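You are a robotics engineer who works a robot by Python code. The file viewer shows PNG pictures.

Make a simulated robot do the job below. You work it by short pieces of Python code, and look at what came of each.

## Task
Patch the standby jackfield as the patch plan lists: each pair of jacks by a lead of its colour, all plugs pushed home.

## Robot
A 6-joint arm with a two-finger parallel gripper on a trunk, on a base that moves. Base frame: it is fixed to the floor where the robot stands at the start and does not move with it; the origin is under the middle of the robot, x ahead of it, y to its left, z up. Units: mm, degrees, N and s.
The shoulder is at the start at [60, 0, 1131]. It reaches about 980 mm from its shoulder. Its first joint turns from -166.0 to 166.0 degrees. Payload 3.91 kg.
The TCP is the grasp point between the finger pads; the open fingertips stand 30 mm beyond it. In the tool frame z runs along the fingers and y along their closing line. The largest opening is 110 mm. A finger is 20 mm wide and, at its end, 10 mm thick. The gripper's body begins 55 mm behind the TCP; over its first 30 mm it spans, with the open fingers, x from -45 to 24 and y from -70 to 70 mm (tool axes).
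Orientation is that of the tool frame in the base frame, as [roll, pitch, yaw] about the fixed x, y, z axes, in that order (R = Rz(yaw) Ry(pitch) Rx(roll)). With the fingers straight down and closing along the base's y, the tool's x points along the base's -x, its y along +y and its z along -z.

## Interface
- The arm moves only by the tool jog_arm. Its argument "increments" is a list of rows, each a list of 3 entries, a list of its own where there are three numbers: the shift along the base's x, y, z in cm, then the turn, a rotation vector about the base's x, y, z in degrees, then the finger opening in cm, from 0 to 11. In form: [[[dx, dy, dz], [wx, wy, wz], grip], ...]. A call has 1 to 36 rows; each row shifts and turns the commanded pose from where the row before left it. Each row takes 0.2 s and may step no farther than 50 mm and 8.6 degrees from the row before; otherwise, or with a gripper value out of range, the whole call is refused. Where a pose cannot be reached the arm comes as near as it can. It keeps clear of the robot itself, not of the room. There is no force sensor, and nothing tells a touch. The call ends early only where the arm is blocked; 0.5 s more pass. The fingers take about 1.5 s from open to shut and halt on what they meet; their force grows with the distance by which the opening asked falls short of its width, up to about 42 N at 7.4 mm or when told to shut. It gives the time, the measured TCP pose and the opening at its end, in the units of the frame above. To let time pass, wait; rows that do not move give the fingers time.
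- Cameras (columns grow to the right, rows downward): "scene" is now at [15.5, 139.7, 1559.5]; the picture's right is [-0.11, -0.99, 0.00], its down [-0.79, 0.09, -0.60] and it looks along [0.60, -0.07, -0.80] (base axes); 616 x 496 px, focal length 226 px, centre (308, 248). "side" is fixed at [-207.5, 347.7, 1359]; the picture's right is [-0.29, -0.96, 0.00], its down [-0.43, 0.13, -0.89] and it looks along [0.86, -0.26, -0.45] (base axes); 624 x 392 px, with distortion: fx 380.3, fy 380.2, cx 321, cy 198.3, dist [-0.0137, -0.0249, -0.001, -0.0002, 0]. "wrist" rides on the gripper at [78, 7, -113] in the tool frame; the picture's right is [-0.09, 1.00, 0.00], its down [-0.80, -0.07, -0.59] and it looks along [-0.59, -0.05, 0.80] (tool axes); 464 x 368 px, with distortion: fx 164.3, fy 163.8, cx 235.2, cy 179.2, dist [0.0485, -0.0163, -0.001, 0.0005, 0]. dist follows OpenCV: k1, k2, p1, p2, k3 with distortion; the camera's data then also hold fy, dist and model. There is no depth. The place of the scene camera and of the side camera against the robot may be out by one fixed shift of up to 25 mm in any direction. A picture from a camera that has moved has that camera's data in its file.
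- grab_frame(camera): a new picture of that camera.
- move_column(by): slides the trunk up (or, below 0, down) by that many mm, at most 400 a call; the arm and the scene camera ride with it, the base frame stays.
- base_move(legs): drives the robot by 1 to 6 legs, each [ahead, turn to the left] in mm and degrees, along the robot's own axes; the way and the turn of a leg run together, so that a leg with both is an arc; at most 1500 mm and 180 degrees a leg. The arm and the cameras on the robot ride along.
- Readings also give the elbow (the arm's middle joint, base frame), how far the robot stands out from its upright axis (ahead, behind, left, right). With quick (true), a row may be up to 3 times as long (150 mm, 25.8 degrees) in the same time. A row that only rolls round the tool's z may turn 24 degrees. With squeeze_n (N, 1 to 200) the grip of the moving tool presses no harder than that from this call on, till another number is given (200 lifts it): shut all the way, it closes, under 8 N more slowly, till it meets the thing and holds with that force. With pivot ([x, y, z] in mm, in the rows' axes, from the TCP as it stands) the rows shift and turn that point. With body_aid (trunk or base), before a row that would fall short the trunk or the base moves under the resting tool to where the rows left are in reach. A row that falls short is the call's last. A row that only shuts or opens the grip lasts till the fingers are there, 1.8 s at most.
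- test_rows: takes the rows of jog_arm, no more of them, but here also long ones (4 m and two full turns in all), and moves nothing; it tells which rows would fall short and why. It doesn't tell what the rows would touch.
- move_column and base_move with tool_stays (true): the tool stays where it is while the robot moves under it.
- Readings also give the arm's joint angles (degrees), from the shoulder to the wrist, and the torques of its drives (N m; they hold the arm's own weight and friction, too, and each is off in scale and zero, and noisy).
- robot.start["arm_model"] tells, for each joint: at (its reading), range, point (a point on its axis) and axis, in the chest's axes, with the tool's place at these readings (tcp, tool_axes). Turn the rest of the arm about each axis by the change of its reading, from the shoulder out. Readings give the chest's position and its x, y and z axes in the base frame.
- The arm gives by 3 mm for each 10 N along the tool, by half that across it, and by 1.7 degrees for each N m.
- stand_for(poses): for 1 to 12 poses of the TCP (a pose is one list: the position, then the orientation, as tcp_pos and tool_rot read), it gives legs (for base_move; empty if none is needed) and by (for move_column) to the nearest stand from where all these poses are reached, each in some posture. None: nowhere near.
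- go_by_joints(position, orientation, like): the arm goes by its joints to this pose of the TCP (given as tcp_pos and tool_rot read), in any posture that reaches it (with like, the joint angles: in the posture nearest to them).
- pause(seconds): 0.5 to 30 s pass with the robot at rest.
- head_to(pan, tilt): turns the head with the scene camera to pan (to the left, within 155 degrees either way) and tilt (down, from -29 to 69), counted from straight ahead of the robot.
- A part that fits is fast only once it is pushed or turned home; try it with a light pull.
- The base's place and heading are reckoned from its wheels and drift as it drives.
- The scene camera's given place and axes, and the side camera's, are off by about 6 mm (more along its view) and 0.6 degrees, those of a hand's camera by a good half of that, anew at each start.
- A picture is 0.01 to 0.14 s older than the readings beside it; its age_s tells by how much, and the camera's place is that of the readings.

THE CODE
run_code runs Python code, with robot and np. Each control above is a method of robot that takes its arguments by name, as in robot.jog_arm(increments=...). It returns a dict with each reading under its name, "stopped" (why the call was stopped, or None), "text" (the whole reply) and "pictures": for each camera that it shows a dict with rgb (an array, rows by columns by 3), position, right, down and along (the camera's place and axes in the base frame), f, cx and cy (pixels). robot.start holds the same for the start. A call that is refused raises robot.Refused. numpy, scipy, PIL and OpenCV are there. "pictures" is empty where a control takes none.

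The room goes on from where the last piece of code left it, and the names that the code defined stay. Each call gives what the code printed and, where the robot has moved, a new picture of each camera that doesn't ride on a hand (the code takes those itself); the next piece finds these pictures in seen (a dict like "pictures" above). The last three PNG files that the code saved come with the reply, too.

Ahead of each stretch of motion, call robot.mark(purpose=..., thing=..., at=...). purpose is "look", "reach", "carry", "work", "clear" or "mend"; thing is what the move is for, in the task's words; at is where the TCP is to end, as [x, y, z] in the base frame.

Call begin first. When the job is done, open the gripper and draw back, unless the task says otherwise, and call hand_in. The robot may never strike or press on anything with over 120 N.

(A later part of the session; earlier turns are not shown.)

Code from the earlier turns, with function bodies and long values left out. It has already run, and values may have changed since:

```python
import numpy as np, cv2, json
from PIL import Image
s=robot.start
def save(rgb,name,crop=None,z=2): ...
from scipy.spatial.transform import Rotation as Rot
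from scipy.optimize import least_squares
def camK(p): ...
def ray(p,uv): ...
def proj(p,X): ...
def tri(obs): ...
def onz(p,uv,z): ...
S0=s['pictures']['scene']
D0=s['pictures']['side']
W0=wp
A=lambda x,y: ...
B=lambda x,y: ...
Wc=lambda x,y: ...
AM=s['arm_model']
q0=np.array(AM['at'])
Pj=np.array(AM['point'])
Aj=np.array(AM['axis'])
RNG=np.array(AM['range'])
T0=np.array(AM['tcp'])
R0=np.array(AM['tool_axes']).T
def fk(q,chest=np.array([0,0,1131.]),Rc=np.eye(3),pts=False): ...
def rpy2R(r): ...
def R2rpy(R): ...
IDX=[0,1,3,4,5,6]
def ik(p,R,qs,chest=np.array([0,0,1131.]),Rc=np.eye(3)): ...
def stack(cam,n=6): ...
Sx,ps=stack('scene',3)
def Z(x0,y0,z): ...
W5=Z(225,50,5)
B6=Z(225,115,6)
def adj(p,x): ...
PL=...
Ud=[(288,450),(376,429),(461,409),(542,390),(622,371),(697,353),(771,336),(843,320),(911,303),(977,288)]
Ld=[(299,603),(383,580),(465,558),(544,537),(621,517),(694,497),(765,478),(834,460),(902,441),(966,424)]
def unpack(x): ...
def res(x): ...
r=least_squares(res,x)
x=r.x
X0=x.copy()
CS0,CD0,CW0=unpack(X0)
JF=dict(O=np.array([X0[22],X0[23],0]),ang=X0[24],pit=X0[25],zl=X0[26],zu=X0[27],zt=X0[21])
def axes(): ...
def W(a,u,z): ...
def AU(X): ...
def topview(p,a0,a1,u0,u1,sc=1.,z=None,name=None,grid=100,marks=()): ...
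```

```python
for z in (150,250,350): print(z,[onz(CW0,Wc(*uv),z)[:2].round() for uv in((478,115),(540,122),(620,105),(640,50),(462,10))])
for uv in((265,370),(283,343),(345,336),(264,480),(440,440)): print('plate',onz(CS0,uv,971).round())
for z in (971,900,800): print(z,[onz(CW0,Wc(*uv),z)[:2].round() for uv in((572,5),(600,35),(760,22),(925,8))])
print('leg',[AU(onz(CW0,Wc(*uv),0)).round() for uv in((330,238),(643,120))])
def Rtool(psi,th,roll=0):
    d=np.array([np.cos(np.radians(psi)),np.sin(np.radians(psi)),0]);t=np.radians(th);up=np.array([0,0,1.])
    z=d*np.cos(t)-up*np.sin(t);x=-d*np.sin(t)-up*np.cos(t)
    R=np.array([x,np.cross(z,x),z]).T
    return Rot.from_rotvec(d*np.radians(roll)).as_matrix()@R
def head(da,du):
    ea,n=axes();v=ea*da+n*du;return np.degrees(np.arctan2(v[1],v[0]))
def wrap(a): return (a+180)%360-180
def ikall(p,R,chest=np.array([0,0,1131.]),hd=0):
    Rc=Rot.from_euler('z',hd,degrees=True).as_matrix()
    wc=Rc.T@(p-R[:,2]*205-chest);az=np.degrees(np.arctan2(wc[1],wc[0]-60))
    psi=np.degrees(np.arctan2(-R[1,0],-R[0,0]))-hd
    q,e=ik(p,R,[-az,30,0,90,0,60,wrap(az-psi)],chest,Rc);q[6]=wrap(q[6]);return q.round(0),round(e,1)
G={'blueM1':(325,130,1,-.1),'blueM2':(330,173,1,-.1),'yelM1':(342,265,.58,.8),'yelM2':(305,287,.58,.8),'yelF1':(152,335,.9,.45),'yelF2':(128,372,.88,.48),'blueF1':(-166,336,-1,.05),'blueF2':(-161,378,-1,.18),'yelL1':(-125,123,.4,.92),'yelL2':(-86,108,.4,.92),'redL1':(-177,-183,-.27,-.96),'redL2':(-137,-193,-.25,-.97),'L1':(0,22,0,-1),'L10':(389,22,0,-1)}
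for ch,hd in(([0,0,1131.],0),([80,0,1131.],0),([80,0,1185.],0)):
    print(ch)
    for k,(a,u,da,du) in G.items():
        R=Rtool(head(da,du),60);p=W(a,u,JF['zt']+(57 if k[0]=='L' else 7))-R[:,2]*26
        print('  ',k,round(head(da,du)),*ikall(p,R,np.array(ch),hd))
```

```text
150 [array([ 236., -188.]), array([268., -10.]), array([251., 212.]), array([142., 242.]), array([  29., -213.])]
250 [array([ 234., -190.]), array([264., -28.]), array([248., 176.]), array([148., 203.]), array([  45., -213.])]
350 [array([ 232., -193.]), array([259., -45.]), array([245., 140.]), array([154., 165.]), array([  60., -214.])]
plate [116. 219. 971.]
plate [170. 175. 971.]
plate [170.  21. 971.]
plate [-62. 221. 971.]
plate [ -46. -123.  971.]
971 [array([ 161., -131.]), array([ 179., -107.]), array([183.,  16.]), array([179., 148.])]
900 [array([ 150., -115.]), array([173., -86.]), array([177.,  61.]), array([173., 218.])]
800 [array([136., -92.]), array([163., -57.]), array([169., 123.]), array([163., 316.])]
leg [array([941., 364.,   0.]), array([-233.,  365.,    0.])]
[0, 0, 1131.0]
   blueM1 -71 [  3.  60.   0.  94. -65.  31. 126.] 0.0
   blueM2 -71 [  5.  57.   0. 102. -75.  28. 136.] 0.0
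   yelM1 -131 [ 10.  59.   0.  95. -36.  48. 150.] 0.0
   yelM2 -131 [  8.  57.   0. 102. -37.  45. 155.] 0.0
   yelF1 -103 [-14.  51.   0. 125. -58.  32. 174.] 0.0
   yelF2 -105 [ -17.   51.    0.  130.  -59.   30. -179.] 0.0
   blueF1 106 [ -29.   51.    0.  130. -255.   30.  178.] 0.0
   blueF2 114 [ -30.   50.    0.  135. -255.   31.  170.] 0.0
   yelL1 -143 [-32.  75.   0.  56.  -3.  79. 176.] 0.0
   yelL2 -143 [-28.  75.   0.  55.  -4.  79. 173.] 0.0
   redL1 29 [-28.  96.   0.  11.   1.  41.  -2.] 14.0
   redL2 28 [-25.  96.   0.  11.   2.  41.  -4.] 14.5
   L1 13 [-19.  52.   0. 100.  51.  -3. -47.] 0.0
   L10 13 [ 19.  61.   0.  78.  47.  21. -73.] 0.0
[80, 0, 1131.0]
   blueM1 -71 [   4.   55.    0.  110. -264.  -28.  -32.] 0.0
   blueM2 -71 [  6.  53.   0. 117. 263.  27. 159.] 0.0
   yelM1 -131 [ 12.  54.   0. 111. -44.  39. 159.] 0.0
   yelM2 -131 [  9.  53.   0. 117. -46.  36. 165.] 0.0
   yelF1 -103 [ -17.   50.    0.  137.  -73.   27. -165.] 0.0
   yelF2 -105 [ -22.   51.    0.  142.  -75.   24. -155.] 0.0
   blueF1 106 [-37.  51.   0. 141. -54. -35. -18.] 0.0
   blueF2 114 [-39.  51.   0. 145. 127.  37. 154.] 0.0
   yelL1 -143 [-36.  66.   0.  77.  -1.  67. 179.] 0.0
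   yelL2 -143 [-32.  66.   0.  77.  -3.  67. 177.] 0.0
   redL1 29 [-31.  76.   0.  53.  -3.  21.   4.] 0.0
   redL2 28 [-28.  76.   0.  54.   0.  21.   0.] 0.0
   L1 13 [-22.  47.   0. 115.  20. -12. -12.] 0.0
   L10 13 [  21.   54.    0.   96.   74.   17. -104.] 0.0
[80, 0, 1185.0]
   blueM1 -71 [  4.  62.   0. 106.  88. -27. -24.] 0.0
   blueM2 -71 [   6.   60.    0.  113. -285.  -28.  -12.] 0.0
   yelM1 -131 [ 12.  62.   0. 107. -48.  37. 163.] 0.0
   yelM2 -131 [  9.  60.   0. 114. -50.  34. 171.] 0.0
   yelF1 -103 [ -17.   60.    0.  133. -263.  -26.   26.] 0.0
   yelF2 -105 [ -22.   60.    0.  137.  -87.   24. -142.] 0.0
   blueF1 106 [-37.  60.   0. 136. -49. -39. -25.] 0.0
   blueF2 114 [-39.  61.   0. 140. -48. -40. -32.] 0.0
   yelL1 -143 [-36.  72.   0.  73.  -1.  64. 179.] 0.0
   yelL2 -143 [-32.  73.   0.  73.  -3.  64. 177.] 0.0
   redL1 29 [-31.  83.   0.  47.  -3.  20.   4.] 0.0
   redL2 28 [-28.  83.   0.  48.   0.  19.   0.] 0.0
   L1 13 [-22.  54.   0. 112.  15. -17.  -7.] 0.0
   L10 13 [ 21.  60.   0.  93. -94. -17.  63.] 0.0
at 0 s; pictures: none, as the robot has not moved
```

```python
def ikA(p,R,chest=np.array([0,0,1131.]),hd=0,flip=False):
    # wrist-centre solution, elbow up
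    Rc=Rot.from_euler('z',hd,degrees=True).as_matrix();chest=np.array(chest,float)
    pl=Rc.T@(p-chest);Rl=Rc.T@R;wc=pl-Rl[:,2]*205-np.array([60,0,0])
    az=np.arctan2(wc[1],wc[0]);r=np.hypot(wc[0],wc[1]);z=wc[2];D=np.hypot(r,z)
    L1=np.hypot(36.3,400.1);L2=np.hypot(358.3,99.6)
    c=(D*D-L1*L1-L2*L2)/(2*L1*L2)
    if abs(c)>1: return None
    el=np.arccos(c);a1=np.arctan2(r,z)-np.arctan2(L2*np.sin(el),L1+L2*np.cos(el))
    a10=np.arctan2(-36.3,400.1);a20=np.arctan2(358.3,-99.6)
    q2=q0[1]+np.degrees(a1-a10);q4=q0[3]+np.degrees(el-(a20-a10))
    Rf=Rot.from_euler('ZY',[az,np.radians(q2+q4)]).as_matrix()
    M=Rf.T@Rl
    e=Rot.from_matrix(M).as_euler('ZYZ',degrees=True)
    q=np.array([-np.degrees(az),q2,0,q4,e[0],e[1],e[2]])
    if flip: q[4]=wrap(q[4]+180);q[5]=-q[5];q[6]=wrap(q[6]+180)
    return q
print(ikA(*fk(q0)),q0)
qt=np.array([10,40,0,100,30,40,70.]);print(ikA(*fk(qt)))
G['U1']=(0,22,0,-1);G['U10']=(389,22,0,-1)
for ch,hd in(([0,0,981.],0),([60,0,981.],0),([60,0,881.],0),([60,0,1031.],0)):
    print(ch)
    for k,(a,u,da,du) in G.items():
        R=Rtool(head(da,du),65);p=W(a,u,JF['zt']+(57 if k[0]=='L' else 135 if k[0]=='U' else 7))-R[:,2]*26
        q=ikA(p,R,ch,hd);print('  ',k,round(head(da,du)),None if q is None else q.round())
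```

```text
[ 44.02 -10.58   0.   121.91  -0.    68.68 -44.02] [ 44.01 -10.58   0.   121.94   0.    68.65 -44.01]
[10.   39.99  0.   99.99 29.98 40.02 70.01]
[0, 0, 981.0]
   blueM1 -71 [  5.  43.   0.  96. -40.  37.  97.]
   blueM2 -71 [  7.  39.   0. 105. -44.  33. 101.]
   yelM1 -131 [ 12.  40.   0. 101. -27.  54. 138.]
   yelM2 -131 [  9.  37.   0. 108. -27.  52. 142.]
   yelF1 -103 [-11.  27.   0. 131. -37.  40. 147.]
   yelF2 -105 [-15.  24.   0. 137. -36.  38. 152.]
   blueF1 106 [ -32.   25.    0.  134.   62.   27. -132.]
   blueF2 114 [ -33.   23.    0.  139.   63.   28. -139.]
   yelL1 -143 [-32.  56.   0.  68.  -2.  81. 176.]
   yelL2 -143 [-28.  57.   0.  67.  -4.  81. 173.]
   redL1 29 None
   redL2 28 None
   L1 13 [-18.  37.   0.  97.  -6.  21.  10.]
   L10 13 [ 18.  49.   0.  74.  21.  37. -46.]
   U1 13 [-18.  31.   0.  94.  -4.  30.   8.]
   U10 13 [ 18.  44.   0.  71.  18.  45. -42.]
[60, 0, 981.0]
   blueM1 -71 [  5.  37.   0. 109. -46.  32. 105.]
   blueM2 -71 [  8.  33.   0. 116. -52.  29. 109.]
   yelM1 -131 [ 13.  35.   0. 113. -30.  49. 141.]
   yelM2 -131 [ 11.  32.   0. 119. -30.  46. 145.]
   yelF1 -103 [-13.  22.   0. 141. -40.  36. 153.]
   yelF2 -105 [-17.  20.   0. 146. -39.  35. 159.]
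   blueF1 106 [ -38.   21.    0.  142.   75.   24. -140.]
   blueF2 114 [ -39.   19.    0.  147.   76.   25. -147.]
   yelL1 -143 [-34.  50.   0.  82.  -1.  74. 178.]
   yelL2 -143 [-31.  50.   0.  81.  -3.  74. 175.]
   redL1 29 [-30.  68.   0.  43.  -1.  44.   1.]
   redL2 28 [-27.  68.   0.  44.   0.  43.  -1.]
   L1 13 [-21.  31.   0. 109. -11.  16.  17.]
   L10 13 [ 20.  41.   0.  89.  26.  31. -54.]
   U1 13 [-21.  24.   0. 106.  -7.  26.  13.]
   U10 13 [ 20.  36.   0.  86.  21.  39. -47.]
[60, 0, 881.0]
   blueM1 -71 [  5.  27.   0. 106. -35.  42.  91.]
   blueM2 -71 [  8.  23.   0. 114. -38.  38.  92.]
   yelM1 -131 [ 13.  25.   0. 110. -26.  60. 133.]
   yelM2 -131 [ 11.  21.   0. 117. -25.  58. 137.]
   yelF1 -103 [-13.   7.   0. 138. -29.  51. 138.]
   yelF2 -105 [-17.   3.   0. 143. -27.  52. 143.]
   blueF1 106 [ -38.    5.    0.  139.   45.   34. -106.]
   blueF2 114 [ -39.    2.    0.  144.   44.   36. -111.]
   yelL1 -143 [-34.  42.   0.  79.  -1.  84. 178.]
   yelL2 -143 [-31.  42.   0.  79.  -3.  84. 175.]
   redL1 29 [-30.  63.   0.  38.  -1.  54.   1.]
   redL2 28 [-27.  63.   0.  39.   0.  54.  -1.]
   L1 13 [-21.  22.   0. 104.  -6.  29.  12.]
   L10 13 [ 20.  34.   0.  84.  20.  42. -46.]
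   U1 13 [-21.  18.   0.  98.  -5.  39.  10.]
   U10 13 [ 20.  31.   0.  78.  17.  51. -41.]
[60, 0, 1031.0]
   blueM1 -71 [  5.  42.   0. 109. -53.  29. 113.]
   blueM2 -71 [  8.  39.   0. 116. -62.  25. 120.]
   yelM1 -131 [ 13.  41.   0. 113. -33.  44. 145.]
   yelM2 -131 [ 11.  38.   0. 119. -34.  41. 150.]
   yelF1 -103 [-13.  31.   0. 140. -49.  30. 164.]
   yelF2 -105 [-17.  29.   0. 146. -50.  28. 171.]
   blueF1 106 [ -38.   30.    0.  142.   95.   23. -162.]
   blueF2 114 [ -39.   29.    0.  147.   97.   24. -171.]
   yelL1 -143 [-34.  54.   0.  82.  -1.  69. 178.]
   yelL2 -143 [-31.  54.   0.  81.  -3.  69. 175.]
   redL1 29 [-30.  72.   0.  43.  -1.  40.   1.]
   redL2 28 [-27.  72.   0.  43.   0.  40.  -1.]
   L1 13 [-21.  36.   0. 109. -18.  10.  24.]
   L10 13 [ 20.  46.   0.  90.  31.  26. -59.]
   U1 13 [-21.  29.   0. 108.  -9.  19.  15.]
   U10 13 [ 20.  39.   0.  88.  24.  34. -51.]
at 0 s; pictures: none, as the robot has not moved
```

```python
ST=dict(s)
def upd(r,show=True):
    global ST
    ST={k:v for k,v in r.items() if k not in('pictures',)}
    if show: print('t',r['t'],'stop',r['stopped'],'tcp',r['tcp_pos'],r['tool_rot'],'grip',r['grip_width'],'q',r['joint angles'],'chest',r['chest position'])
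    return r
robot.mark(purpose='reach',thing='leads in front of the jackfield',at=[337,-223,1057])
r=upd(robot.base_move(legs=[[45,0]]))
r=upd(robot.move_column(by=-170));print(r['text'])
```

```text
t 1.2 stop None tcp [337.9, -224.0, 1226.7] [179.9, -0.1, 179.9] grip 110.0 q [44.0, -10.6, 0.0, 121.9, 0.0, 68.6, -44.0] chest [47.1, 0.3, 1130.9]
t 3.8 stop None tcp [336.2, -223.5, 1056.5] [179.9, 0.0, 179.9] grip 110.0 q [44.0, -10.5, 0.0, 122.1, 0.0, 68.4, -44.0] chest [44.0, -1.1, 962.7]
t: 3.8
tcp_pos: [336.2, -223.5, 1056.5]
tool_rot: [179.9, 0.0, 179.9]
grip_width: 110.0
joint angles: [44.0, -10.5, 0.0, 122.1, 0.0, 68.4, -44.0]
joint torques: [-0.45, -4.57, -0.5, -5.39, 0.03, -0.09, -0.03]
elbow: [76.4, 24.4, 1360.2]
trunk travel left (down, up): [-386.0, 224.0]
robot x, y, heading: [46.4, 1.8, -0.2]
stands out: [347.0, 260.0, 263.0, 294.0]
chest position: [44.0, -1.1, 962.7]
chest axes: [[1.0, 0.0, 0.0], [0.0, 1.0, 0.0], [0.0, 0.0, 1.0]]
head pan, tilt: [-6.4, 53.0]
at 4 s; pictures: scene, side
```

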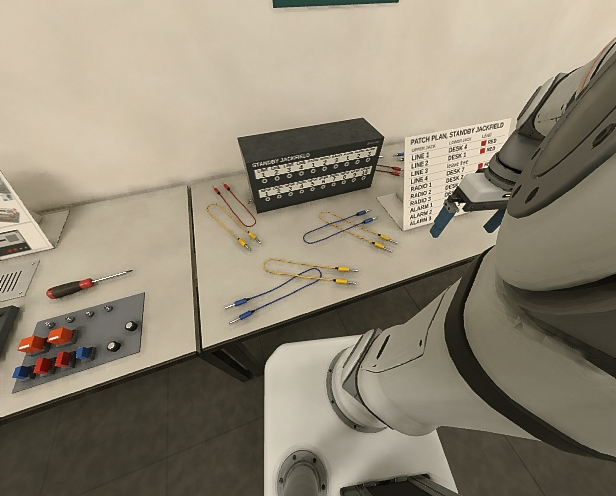

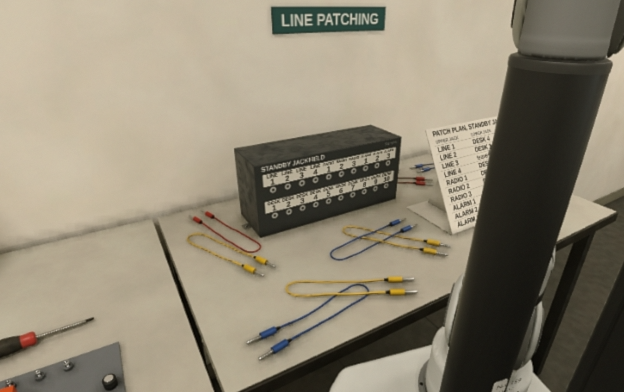

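```python
WSHOTS=[]
def shot(name=None,n=3,z=2,rot=True):
    p,_=stack('wrist',n);p['tcp']=np.array(ST['tcp_pos']);p['R']=rpy2R(ST['tool_rot']);p['grip']=ST['grip_width'];p['q']=np.array(ST['joint angles']);p['t']=ST['t']
    WSHOTS.append(p)
    if name: save(p['rgb'][::-1,::-1] if rot else p['rgb'],name,z=z)
    return p
W0['tcp']=np.array(s['tcp_pos']);W0['R']=rpy2R(s['tool_rot']);WSHOTS.append(W0)
W1=shot('w.png');S1=seen['scene'];D1=seen['side']
for p in (W0,W1):
    K,d,R,c=camK(p);print(p['R'].T@(c-p['tcp']),(R@p['R']).round(4).tolist())
K,d,R,c=camK(W0);CAMp=W0['R'].T@(c-W0['tcp']);CAMR=R@W0['R']
def virt(P,R):
    q={k:W0[k] for k in('f','fy','cx','cy','dist')};q['position']=P+R@CAMp;q['right'],q['down'],q['along']=CAMR@R.T;return q
card=[W(430,255,785),W(830,255,785),W(430,120,1045),W(830,120,1045),W(660,245,805),W(660,185,915)]
for (a,u,z,ps,th) in((420,300,975,5,55),(440,310,960,0,55),(440,320,950,-10,60)):
    v=virt(W(a,u,z),Rtool(ps,th));print(AU(v['position']).round(),proj(v,card+[W(0,0,836),W(389,0,914),W(342,265,786)]).round().tolist(),ikA(W(a,u,z),Rtool(ps,th),[45,0,961]))
```

```text
[  78.81    7.16 -112.59] [[-0.0856, 0.9963, 0.0017], [-0.8007, -0.0677, -0.5952], [-0.5929, -0.0523, 0.8036]]
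[  78.11    7.66 -114.09] [[-0.0862, 0.9963, 0.0026], [-0.8014, -0.0678, -0.5942], [-0.5919, -0.0533, 0.8043]]
[ 394.  427. 1022.] [[229.0, 62.0], [22.0, 113.0], [254.0, 248.0], [67.0, 256.0], [100.0, 108.0], [120.0, 180.0], [445.0, 138.0], [270.0, 189.0], [294.0, 37.0]] [ 43.82   8.89   0.   120.83  48.    35.52 -85.23]
[ 403.  434. 1007.] [[247.0, 72.0], [58.0, 131.0], [277.0, 256.0], [100.0, 260.0], [127.0, 124.0], [146.0, 190.0], [487.0, 133.0], [290.0, 193.0], [316.0, 42.0]] [ 45.51  10.71   0.   121.21  50.19  32.19 -85.26]
[ 384.  431. 1008.] [[256.0, 90.0], [106.0, 160.0], [303.0, 275.0], [137.0, 273.0], [156.0, 149.0], [172.0, 206.0], [540.0, 124.0], [316.0, 204.0], [321.0, 52.0]] [ 43.29  10.02   0.   122.22  37.3   26.92 -63.81]
at 4 s; pictures: w.png
```

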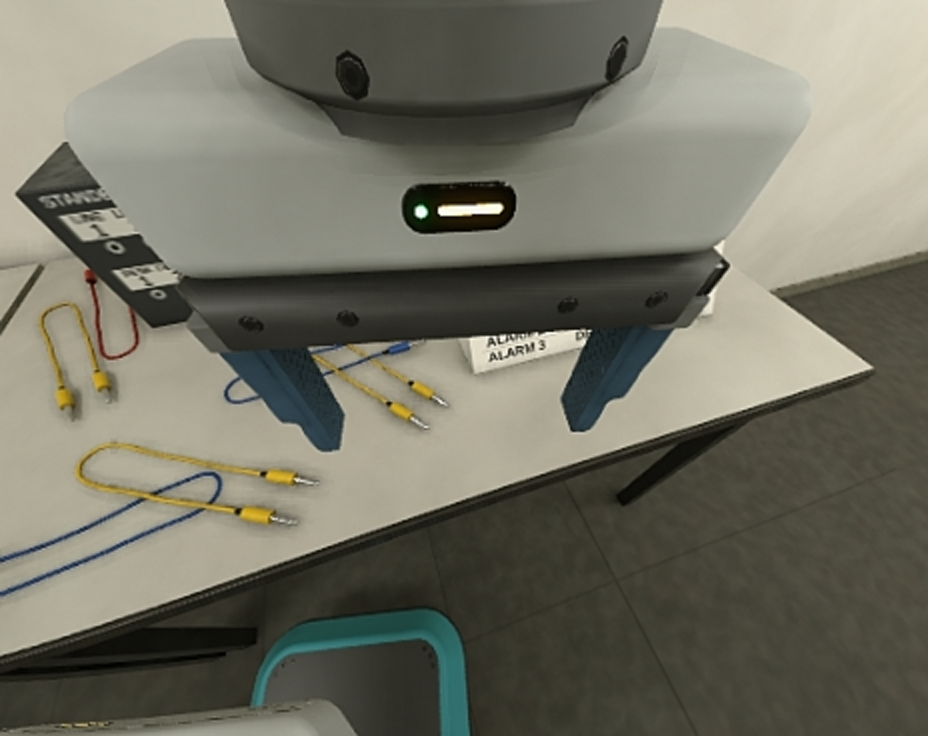

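```python
from scipy.interpolate import PchipInterpolator
# commanded state: x,y,z,psi,theta,roll,grip
CMD=np.array([336.6,-223.8,1056.7,0,90,0,110.])
BASE=dict(chest=np.array([45.5,0,961.]),hd=0.)
def path(wps,vlin=42.,vrot=8.0,ease=2.0,start=None):
    P=np.array([CMD if start is None else start]+[np.array(w,float) for w in wps])
    seg=[max(np.linalg.norm(b[:3]-a[:3])/vlin,np.linalg.norm(b[3:6]-a[3:6])/vrot,1e-3) for a,b in zip(P[:-1],P[1:])]
    t=np.r_[0,np.cumsum(seg)];f=PchipInterpolator(t,P) if len(P)>2 else (lambda x:P[0]+np.outer(np.array(x)/t[-1],P[1]-P[0]))
    tt=np.linspace(0,t[-1],1500);Q=f(tt)
    Rs=Rot.from_matrix([Rtool(*q[3:6]) for q in Q])
    dr=np.degrees((Rs[1:]*Rs[:-1].inv()).magnitude());dl=np.linalg.norm(np.diff(Q[:,:3],axis=0),axis=1)
    c=np.r_[0,np.cumsum(np.maximum(np.maximum(dl/vlin,dr/vrot),1e-9))];L=c[-1]
    e=min(ease,L);n=max(1,int(np.ceil(L+e)));
    k=np.arange(n)+.5;v=np.minimum(1,np.minimum(k,n-k)/max(e,1e-6))
    while v.sum()<L-1e-9:
        n+=1;k=np.arange(n)+.5;v=np.minimum(1,np.minimum(k,n-k)/max(e,1e-6))
    cs=np.cumsum(v)/v.sum()*L
    out=f(np.interp(cs,c,tt));out[-1]=P[-1];return out
def rows_of(Q,start=None):
    prev=CMD if start is None else start;rows=[]
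    for q in Q:
        w=Rot.from_matrix(Rtool(*q[3:6])@Rtool(*prev[3:6]).T).as_rotvec(degrees=True)
        rows.append([((q[:3]-prev[:3])/10).tolist(),w.tolist(),float(np.clip(q[6]/10,0,11))]);prev=q
    return rows
def check(Q,show=True):
    qs=[];ref=np.array(ST['joint angles'],float)
    for q in Q:
        c=[ikA(q[:3],Rtool(*q[3:6]),BASE['chest'],BASE['hd'],f) for f in(0,1)]
        if c[0] is None: print('unreachable',AU(q[:3]));return None
        for a in c: a[[4,6]]=ref[[4,6]]+wrap(a[[4,6]]-ref[[4,6]])
        ref=min(c,key=lambda a:np.abs(a-ref).sum());qs.append(ref)
    qs=np.array(qs);bad=((qs<RNG[:,0]-1e-6)|(qs>RNG[:,1]+1e-6)).any()
    if show: print('rows',len(Q),'BAD' if bad else 'ok','min',qs.min(0).round(),'max',qs.max(0).round(),'min|J6|',np.abs(qs[:,5]).min().round(),'step',np.abs(np.diff(qs,axis=0)).max().round() if len(qs)>1 else 0)
    return None if bad else qs
def run(Q,show=True,**kw):
    global CMD
    Q=np.atleast_2d(Q)
    assert check(Q,False) is not None,'joint limits'
    for i in range(0,len(Q),36):
        q=Q[i:i+36];r=upd(robot.jog_arm(increments=rows_of(q),**kw),False);CMD=q[-1].copy()
        if r['stopped']: print('STOPPED',r['text']);return r
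    if show:
        e=np.array(r['tcp_pos'])-CMD[:3];er=Rot.from_matrix(rpy2R(r['tool_rot'])@Rtool(*CMD[3:6]).T).as_rotvec(degrees=True)
        print('t',r['t'],'tcp(a,u,z)',AU(r['tcp_pos']),'err',e,er,'grip',r['grip_width'],'q',r['joint angles'])
    return r
def wp_(a,u,z,psi,th,grip,roll=0): return np.r_[W(a,u,z),psi,th,roll,grip]
Q=path([wp_(420,300,982,5,55,36)]);check(Q)
print(robot.test_rows(increments=rows_of(Q))['text'])
robot.mark(purpose='look',thing='patch plan',at=Q[-1,:3].round().tolist())
r=run(Q);print(r['text'],r['pictures'].keys())
W2=shot('w.png',n=6)
save(W2['rgb'][::-1,::-1],'a.png',(230,130,464,330),5)
```

```text
rows 7 ok min [ 44. -10.   0. 120.   1.  36. -84.] max [ 44.   8.   0. 122.  47.  67. -45.] min|J6| 36.0 step 11.0
every row is in reach
t 5.6 tcp(a,u,z) [419.77 298.67 983.9 ] err [1.24 0.53 1.9 ] [-0.33 -0.03 -0.23] grip 35.8 q [43.7, 8.3, 0.0, 120.4, 47.0, 35.8, -84.0]
t: 5.6
tcp_pos: [517.6, -271.6, 983.9]
tool_rot: [-179.6, 35.0, -175.0]
grip_width: 35.8
joint angles: [43.7, 8.3, 0.0, 120.4, 47.0, 35.8, -84.0]
joint torques: [-0.4, -9.82, -0.26, -4.6, 0.5, -0.17, -0.07]
elbow: [176.6, -66.6, 1354.5]
joints allow a turn about the tool's z of: [250.0, -90.0]
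trunk travel left (down, up): [-386.0, 224.0]
robot x, y, heading: [46.4, 1.8, -0.2]
stands out: [499.0, 260.0, 263.0, 334.0]
chest position: [43.9, -0.9, 962.7]
chest axes: [[1.0, 0.0, 0.0001], [0.0, 1.0, -0.0002], [-0.0001, 0.0002, 1.0]]
head pan, tilt: [-6.4, 53.0] dict_keys([])
at 6 s; pictures: scene, side, w.png, a.png
```

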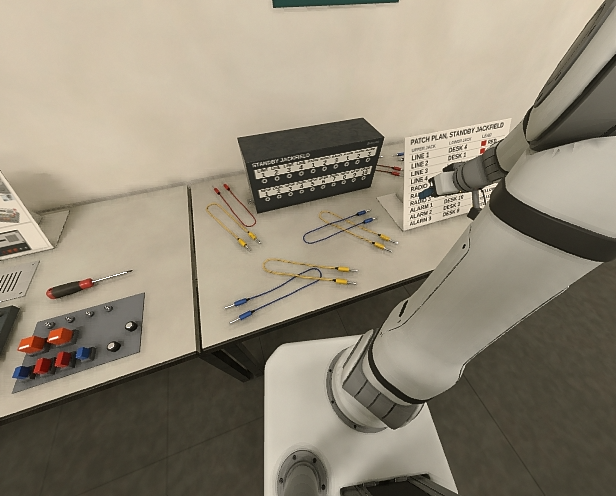

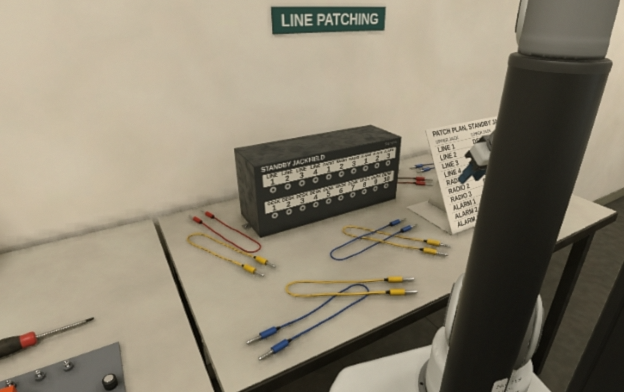

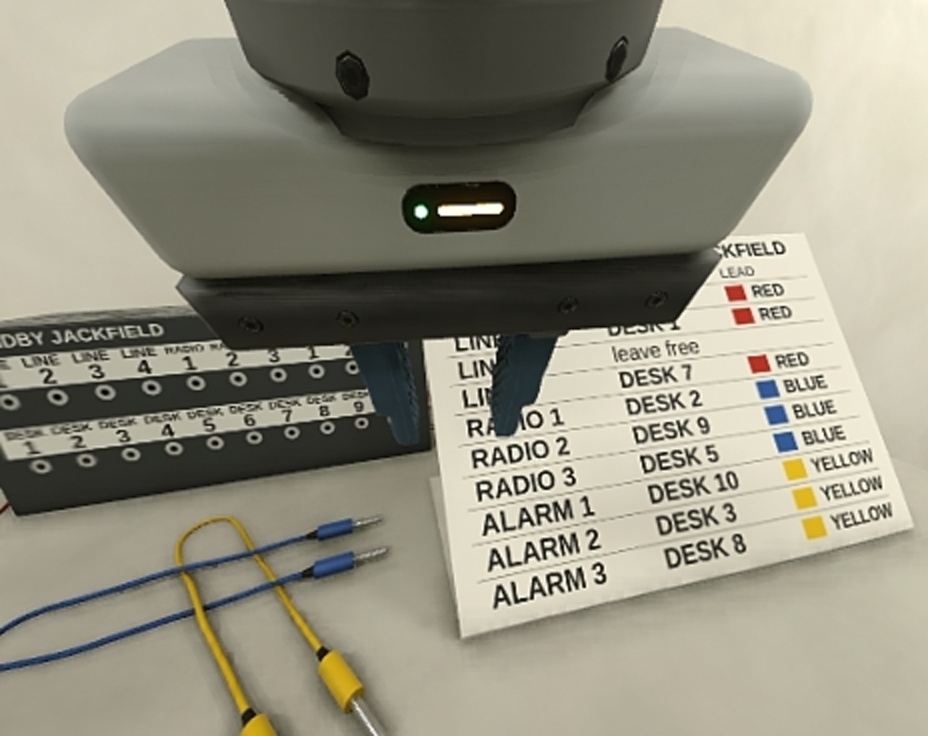

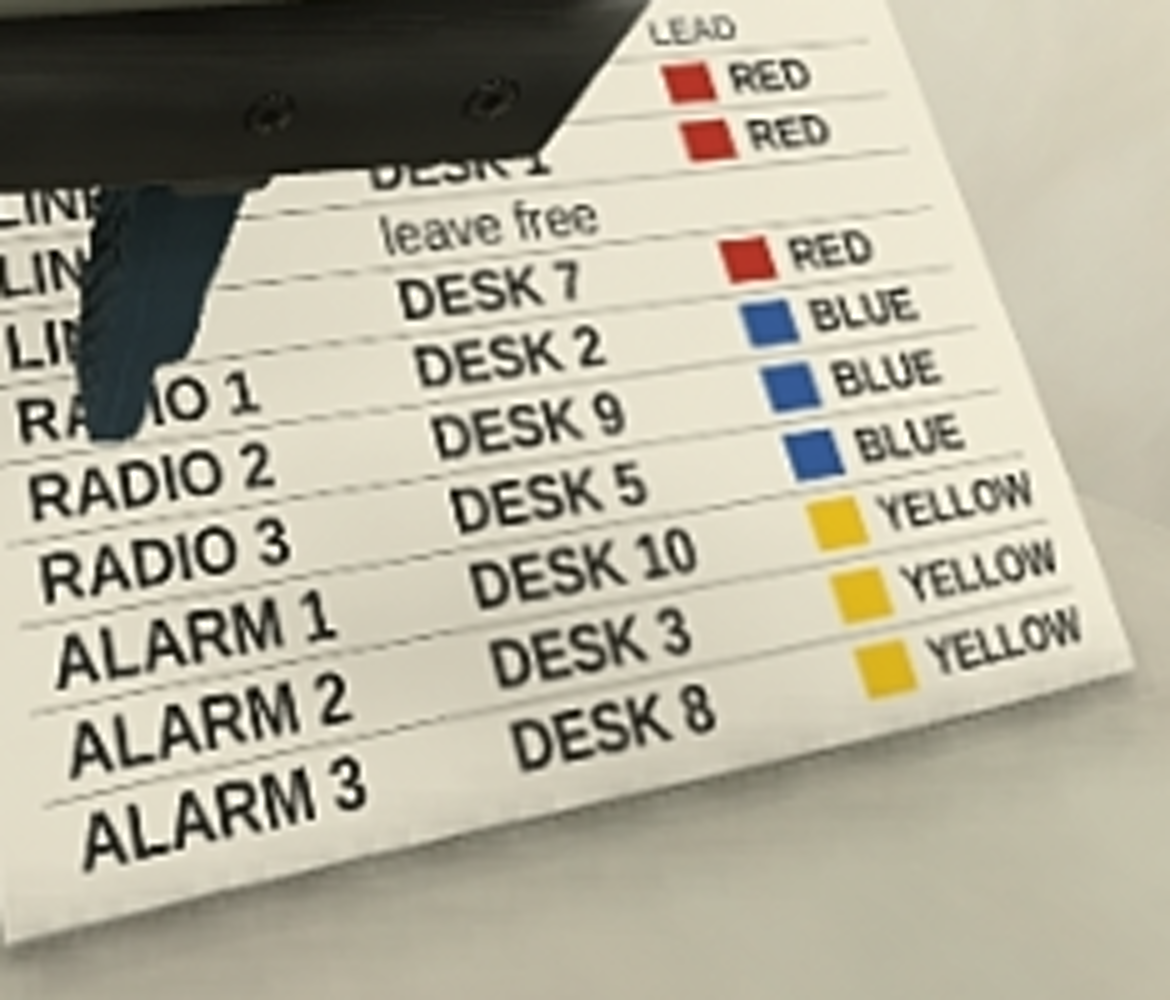

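```python
S2=seen['scene'];D2=seen['side']
for p in (W0,W1,W2):
    K,d,R,c=camK(p);print(p['R'].T@(c-p['tcp']),Rot.from_matrix((R@p['R'])@CAMR.T).as_rotvec(degrees=True))
def sample(p,X,img=None):
    K,d,R,c=camK(p);Y=(X-c)@R.T;ok=Y[...,2]>1
    xn=Y[...,0]/Y[...,2];yn=Y[...,1]/Y[...,2];r2=xn*xn+yn*yn;ok&=r2<3.2
    g=1+d[0]*r2+d[1]*r2*r2
    xd=xn*g+2*d[2]*xn*yn+d[3]*(r2+2*xn*xn);yd=yn*g+d[2]*(r2+2*yn*yn)+2*d[3]*xn*yn
    mx=np.where(ok,K[0,0]*xd+K[0,2],-10).astype(np.float32);my=np.where(ok,K[1,1]*yd+K[1,2],-10).astype(np.float32)
    return cv2.remap(np.ascontiguousarray(p['rgb'] if img is None else img),mx,my,cv2.INTER_CUBIC)
def faceview(p,a0=-60,a1=450,z0=None,z1=None,sc=2.,u=0,name=None):
    z0=JF['zt']-10 if z0 is None else z0;z1=JF['zt']+220 if z1 is None else z1
    aa,zz=np.meshgrid(np.arange(a0,a1,1/sc),np.arange(z1,z0,-1/sc));ea,n=axes()
    im=sample(p,JF['O']+aa[...,None]*ea+u*n+zz[...,None]*np.array([0,0,1.]))
    if name: Image.fromarray(im).save(name)
    return im
def JK(i,row): return W(JF['pit']*(i-1),0,JF['zu'] if row=='U' else JF['zl'])
def ring(p,i,row,srch=7,r0=5.8,sg=2.0):
    sc=4.;h=10+srch;a=JF['pit']*(i-1);z=JF['zu'] if row=='U' else JF['zl']
    im=faceview(p,a-h,a+h+1e-3,z-h-1e-3,z+h,sc).astype(np.float32).mean(2)
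    g=np.arange(-9,9.01,1/sc);rr=np.hypot(*np.meshgrid(g,g));T=np.exp(-(rr-r0)**2/(2*sg*sg)).astype(np.float32)
    M=(rr<=9).astype(np.float32)
    C=cv2.matchTemplate(im,T,cv2.TM_CCOEFF_NORMED,mask=M);C[~np.isfinite(C)]=-1
    y,x=np.unravel_index(C.argmax(),C.shape);sco=C[y,x]
    if not(0<y<C.shape[0]-1 and 0<x<C.shape[1]-1): return None,0,None
    dx=.5*(C[y,x-1]-C[y,x+1])/(C[y,x-1]-2*sco+C[y,x+1]);dy=.5*(C[y-1,x]-C[y+1,x])/(C[y-1,x]-2*sco+C[y+1,x])
    da=(x+dx)/sc+9-h;dz=-((y+dy)/sc+9-h)
    return proj(p,W(a+da,0,z+dz))[0],float(sco),np.array([da,dz])
cW2=adj(W2,X0[12:18]);faceview(cW2,name='a.png')
for row in 'UL':
    for i in range(1,11): print(row,i,*ring(cW2,i,row))
topview(cW2,100,700,-20,420,2,name='b.png');
```

```text
[  78.81    7.16 -112.59] [0. 0. 0.]
[  78.11    7.66 -114.09] [-0.07  0.06  0.  ]
[  79.79    7.35 -112.2 ] [-0.05 -0.16 -0.15]
U 1 [458.88 166.34] 0.8588827848434448 [-3.32  3.88]
U 2 [434.76 168.87] 0.8678390383720398 [-3.86  3.83]
U 3 [410.88 171.3 ] 0.86994868516922 [-4.06  3.72]
U 4 [387.69 173.64] 0.8885303735733032 [-4.02  3.61]
U 5 [365.48 175.88] 0.866028368473053 [-3.85  3.53]
U 6 [344.39 178.02] 0.8816055059432983 [-3.76  3.52]
U 7 [324.28 180.02] 0.8862433433532715 [-3.5   3.38]
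U 8 [305.17 181.85] 0.8755269646644592 [-3.21  3.07]
U 9 [287.24 183.62] 0.8104032874107361 [-3.5   2.91]
U 10 [269.89 182.08] 0.11721597611904144 [-4.21 -6.1 ]
L 1 [442.95 134.16] 0.9117990136146545 [-2.88  3.56]
L 2 [420.23 137.23] 0.9397109746932983 [-3.24  3.45]
L 3 [397.95 140.29] 0.9026414752006531 [-3.32  3.4 ]
L 4 [376.52 143.2 ] 0.9044256210327148 [-3.48  3.19]
L 5 [355.9  145.99] 0.8865374326705933 [-3.38  2.96]
L 6 [336.28 148.65] 0.8987491130828857 [-3.35  2.73]
L 7 [317.57 151.16] 0.9098816514015198 [-3.23  2.44]
L 8 [299.71 153.56] 0.8974154591560364 [-3.    2.22]
L 9 [282.61 155.94] 0.9318304061889648 [-2.58  2.24]
L 10 [263.3 159. ] 0.34164461493492126 [6.03 3.47]
at 6 s; pictures: a.png, b.png
```

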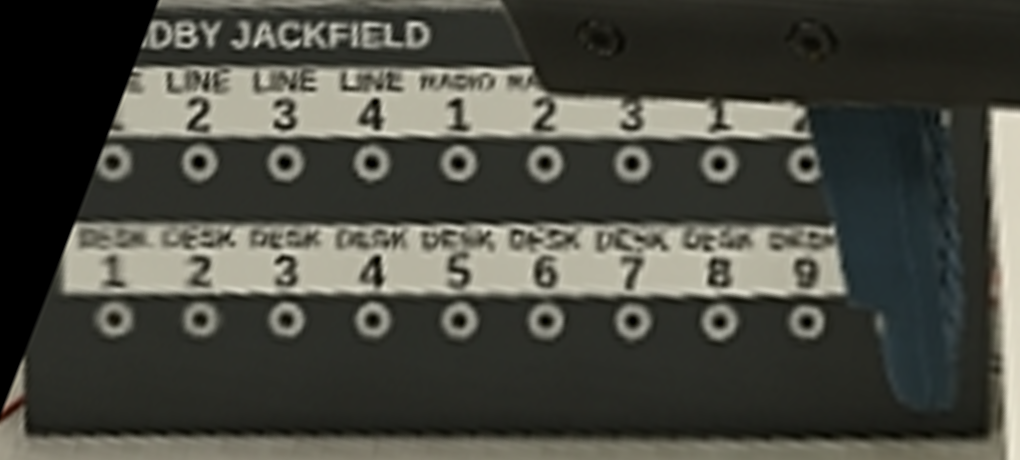

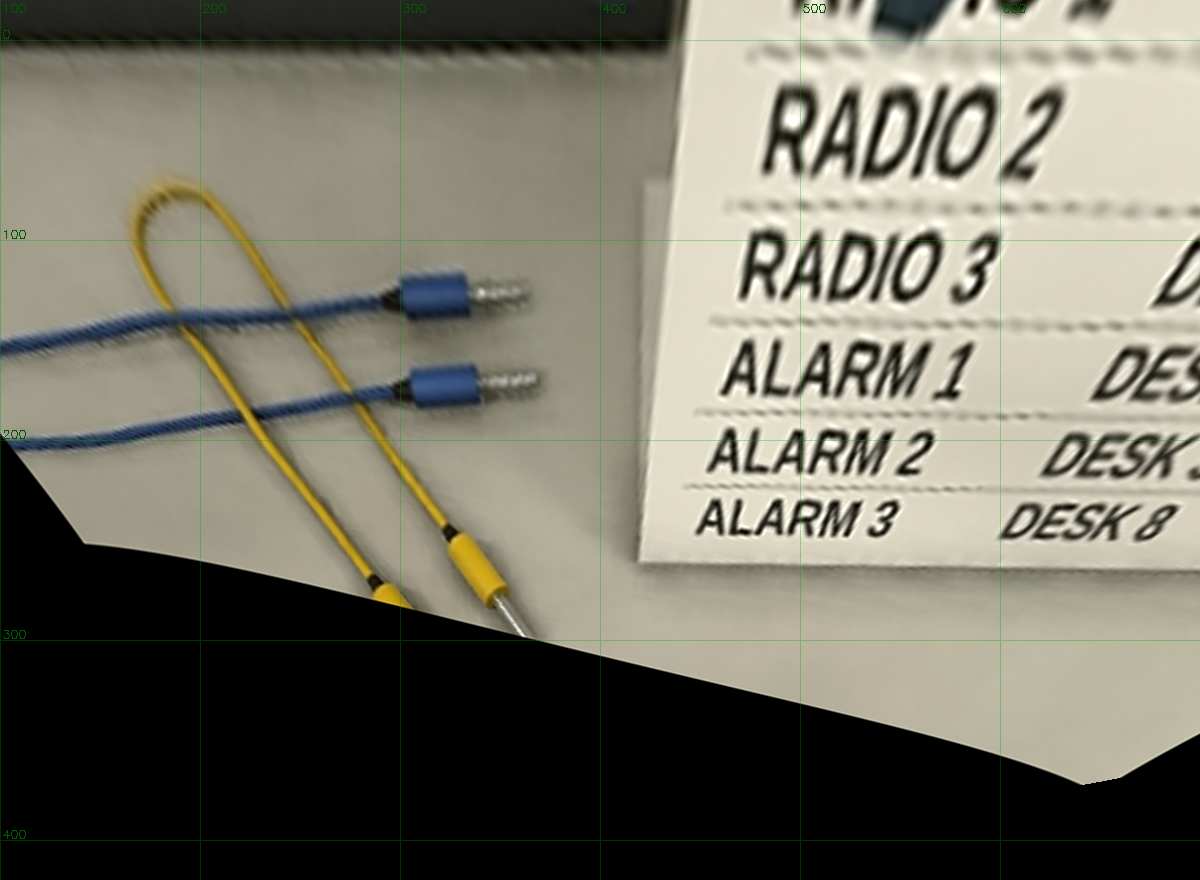

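```python
save(W2['rgb'][::-1,::-1],'a.png',(70,245,210,368),8)
save(W1['rgb'][::-1,::-1],'b.png',(20,165,240,280),5)
save(W2['rgb'][::-1,::-1],'w.png',(160,155,300,240),8)
```

```text
at 6 s; pictures: a.png, b.png, w.png
```

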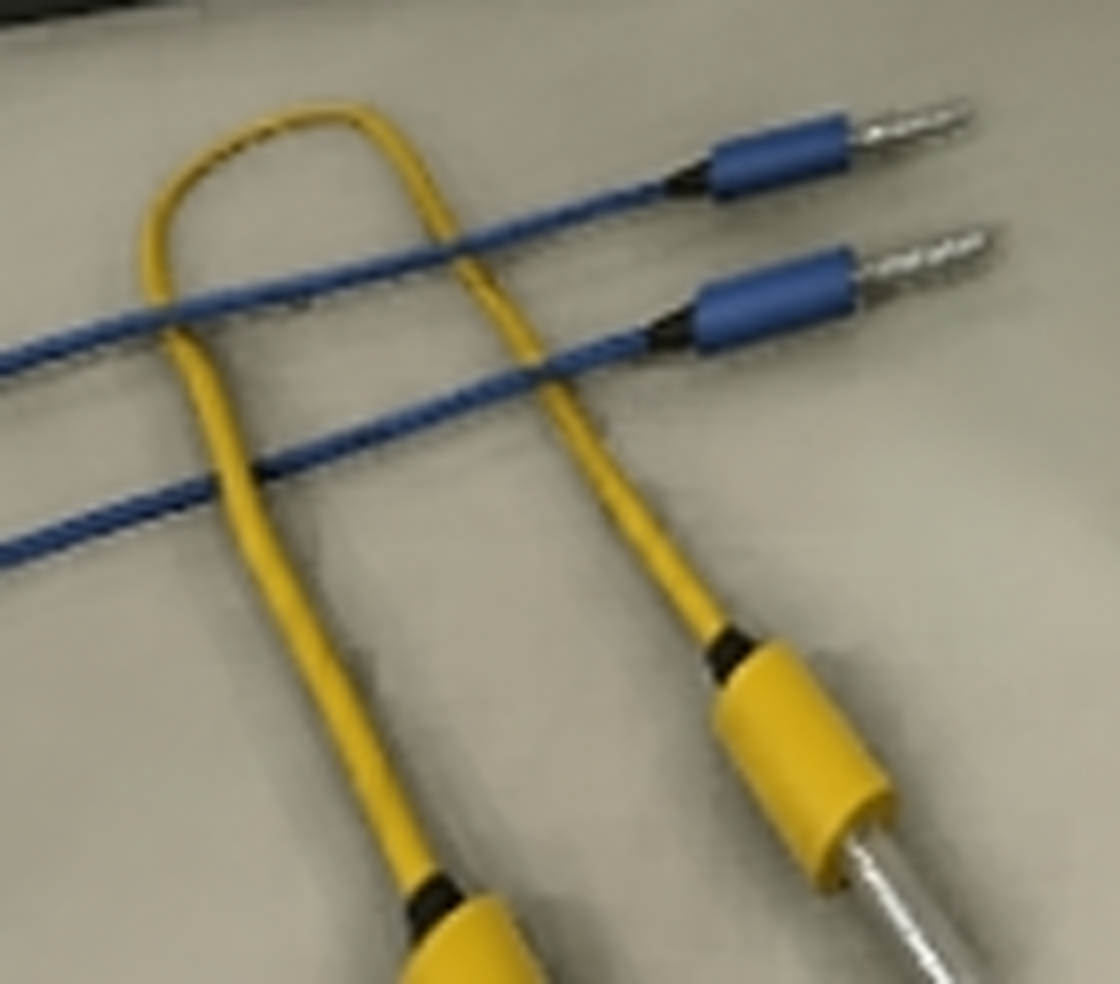

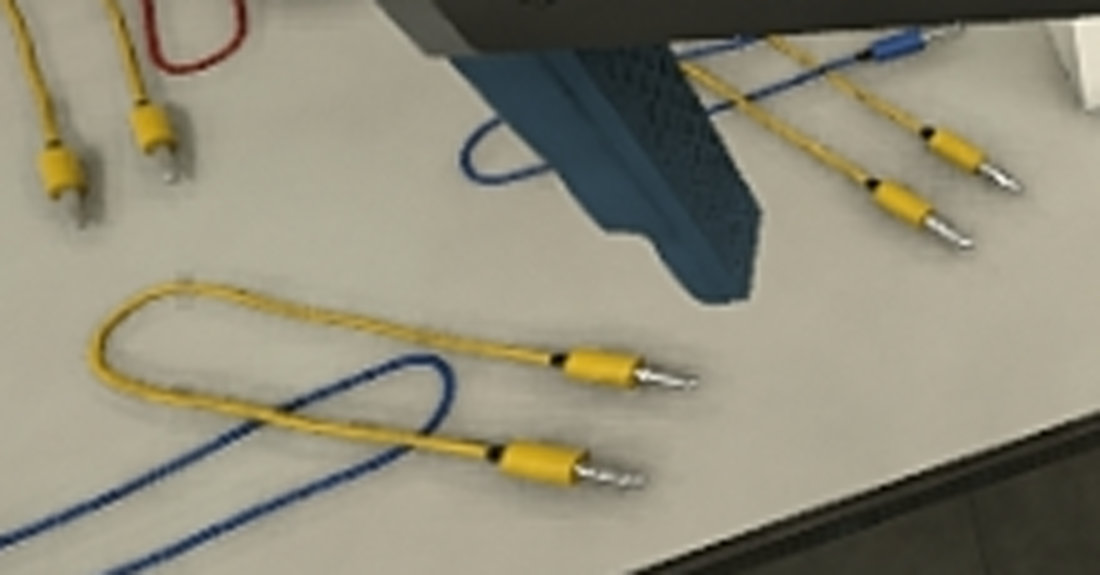

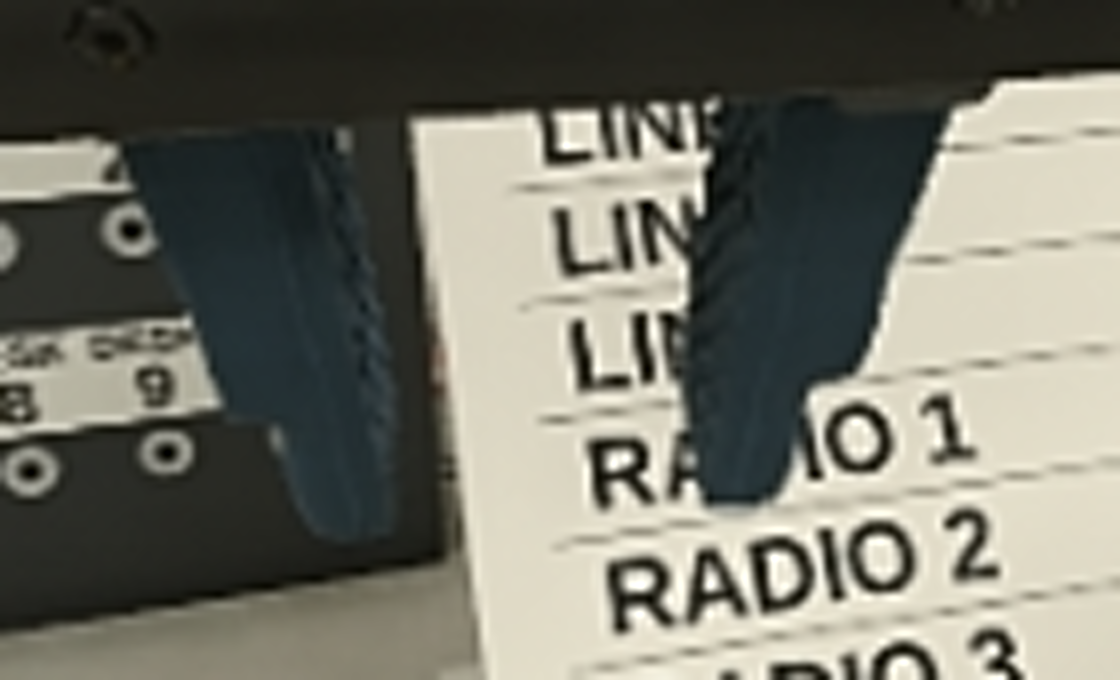

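```python
PM=dict(r=7.0,L=33.,pin=30.,rp=3.2,boot=9.)
def soft(rgb,col):
    x=rgb.astype(np.float32);R_,G_,B_=x[...,0],x[...,1],x[...,2];t=R_+G_+B_+45
    if col=='y': v=((R_+G_)/2-B_)/t;lo,hi=.085,.30
    elif col=='b': v=(B_-(R_+G_)/2)/t;lo,hi=-.02,.17
    else: v=(R_-(G_+B_)/2)/t;lo,hi=.06,.36
    return np.clip((v-lo)/(hi-lo),0,1)
_t=np.linspace(0,2*np.pi,24,endpoint=False)
def circ(c,d,r):
    e1=np.cross(d,[0,0,1.]) if abs(d[2])<.9 else np.cross(d,[1.,0,0]);e1/=np.linalg.norm(e1);e2=np.cross(d,e1)
    return c+r*(np.outer(np.cos(_t),e1)+np.outer(np.sin(_t),e2))
def parts(c,d,pm=None):
    m=pm or PM;h=m['L']/2
    return dict(s=np.r_[circ(c-d*h,d,m['r']),circ(c+d*h,d,m['r'])],
      p=np.r_[circ(c+d*h,d,m['rp']),circ(c+d*(h+m['pin']-2),d,m['rp']),circ(c+d*(h+m['pin']),d,m['rp']*.5)],
      b=np.r_[circ(c-d*h,d,4.5),circ(c-d*(h+m['boot']),d,3.)])
def hull(p,X): return cv2.convexHull(proj(p,X).astype(np.float32))[:,0]
def render(p,c,d,box,pm=None,ss=6):
    x0,y0,x1,y1=box;im=np.zeros(((y1-y0)*ss,(x1-x0)*ss),np.uint8);P=parts(c,d,pm);h=(pm or PM)['L']/2
    def dr(X,v): cv2.fillConvexPoly(im,np.round((((hull(p,X)-[x0,y0])+.5)*ss-.5)*16).astype(np.int32),v,cv2.LINE_AA,4)
    dr(P['s'],255);cam=np.array(p['position'])
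    if (cam-(c+d*h))@d>0: dr(P['p'],0)
    if (cam-(c-d*h))@d<0: dr(P['b'],0)
    return cv2.GaussianBlur(cv2.resize(im.astype(np.float32)/255,(x1-x0,y1-y0),interpolation=cv2.INTER_AREA),(0,0),.6)
def dirv(psi,el=0): psi,el=np.radians([psi,el]);return np.array([np.cos(psi)*np.cos(el),np.sin(psi)*np.cos(el),np.sin(el)])
def plugmask(p,c,d,box,grow=2.2):
    x0,y0,x1,y1=box;m=np.zeros((y1-y0,x1-x0),np.uint8);P=parts(c,d)
    cv2.fillConvexPoly(m,np.round((hull(p,P['s'])-[x0,y0])*16).astype(np.int32),1,cv2.LINE_8,4)
    return cv2.distanceTransform(1-m,cv2.DIST_L2,5)<=grow
def fitplug(p,c,psi,col,free_size=False,iters=3,valid=None,fixpsi=False):
    c=np.array(c,float);M=soft(p['rgb'],col);H,Wd=M.shape;pm=dict(PM)
    for it in range(iters):
        uv=proj(p,parts(c,dirv(psi))['s']);g=(5,3,2.2,2.2)[it]*min(1,max(.55,np.ptp(uv,axis=0).min()/10))
        x0,y0=np.maximum(uv.min(0)-8,0).astype(int);x1,y1=np.minimum(uv.max(0)+9,[Wd,H]).astype(int);box=(x0,y0,x1,y1)
        m=plugmask(p,c,dirv(psi),box,g);T=M[y0:y1,x0:x1]
        if valid is not None: m&=valid[y0:y1,x0:x1]
        def f(x):
            q=dict(pm)
            if free_size: q['r']+=x[3]*.5;q['L']+=x[4]
            return np.r_[(render(p,c+[x[0],x[1],0],dirv(psi+2*x[2]),box,q)-T)[m],x[2]*(30 if fixpsi else .02)]
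        def jac(x): return np.array([(f(x+e*.4)-f(x-e*.4))/.8 for e in np.eye(len(x))]).T
        r=least_squares(f,np.zeros(5 if free_size else 3),jac,max_nfev=15)
        c=c+[r.x[0],r.x[1],0];psi+=2*r.x[2]
        if free_size: pm['r']+=r.x[3]*.5;pm['L']+=r.x[4]
    return c,psi,float(np.sqrt(np.mean(r.fun**2))),pm
def overlay(p,plugs,name,box=None,z=6,rot=True,pts=(),pad=25):
    if box is None:
        uv=np.concatenate([proj(p,np.concatenate(list(parts(c,d).values()))) for c,d in plugs])
        H,Wd=p['rgb'].shape[:2];box=tuple(np.maximum(uv.min(0)-pad,0).astype(int))+tuple(np.minimum(uv.max(0)+pad,[Wd,H]).astype(int))
    x0,y0,x1,y1=box;im=cv2.resize(np.ascontiguousarray(p['rgb'][y0:y1,x0:x1]),None,fx=z,fy=z,interpolation=cv2.INTER_CUBIC)
    T=lambda uv:np.round(((uv-[x0,y0]+.5)*z-.5)*16).astype(np.int32)
    for c,d in plugs:
        for k,X in parts(c,d).items(): cv2.polylines(im,[T(hull(p,X))],True,(0,255,0) if k=='s' else (255,0,255),1,cv2.LINE_AA,4)
    for X in pts:
        X=np.atleast_2d(X)
        if len(X)==1: cv2.circle(im,tuple(int(v) for v in T(proj(p,X)[0])),32,(0,255,255),-1,cv2.LINE_AA,4)
        else: cv2.polylines(im,[T(proj(p,X))],True,(0,255,255),1,cv2.LINE_AA,4)
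    if rot: im=np.ascontiguousarray(im[::-1,::-1])
    if name: Image.fromarray(im).save(name)
    return im
PLG={k:[W(G[k][0],G[k][1],JF['zt']+7),head(*G[k][2:]),k[0]] for k in G if k[0] in 'byr'}
o=[]
for k in('blueM1','blueM2','yelM1'):
    c,ps,e,pm=fitplug(cW2,*PLG[k],free_size=True,iters=4);print(k,AU(c),ps,e,pm);o.append((c,dirv(ps)))
overlay(cW2,o,'a.png',z=8);
```

```text
blueM1 [318.6  131.69 785.84] -73.06971708659877 0.05305695247145596 {'r': np.float64(5.933879226688132), 'L': np.float64(31.650360805171), 'pin': 30.0, 'rp': 3.2, 'boot': 9.0}
blueM2 [323.35 176.05 785.84] -71.69790931005612 0.05502484798967466 {'r': np.float64(6.121222002520595), 'L': np.float64(31.98090612702602), 'pin': 30.0, 'rp': 3.2, 'boot': 9.0}
yelM1 [339.33 267.09 785.84] -130.2475781889864 0.11125704678309283 {'r': np.float64(6.693189096563122), 'L': np.float64(33.26188276022686), 'pin': 30.0, 'rp': 3.2, 'boot': 9.0}
at 6 s; pictures: a.png
```

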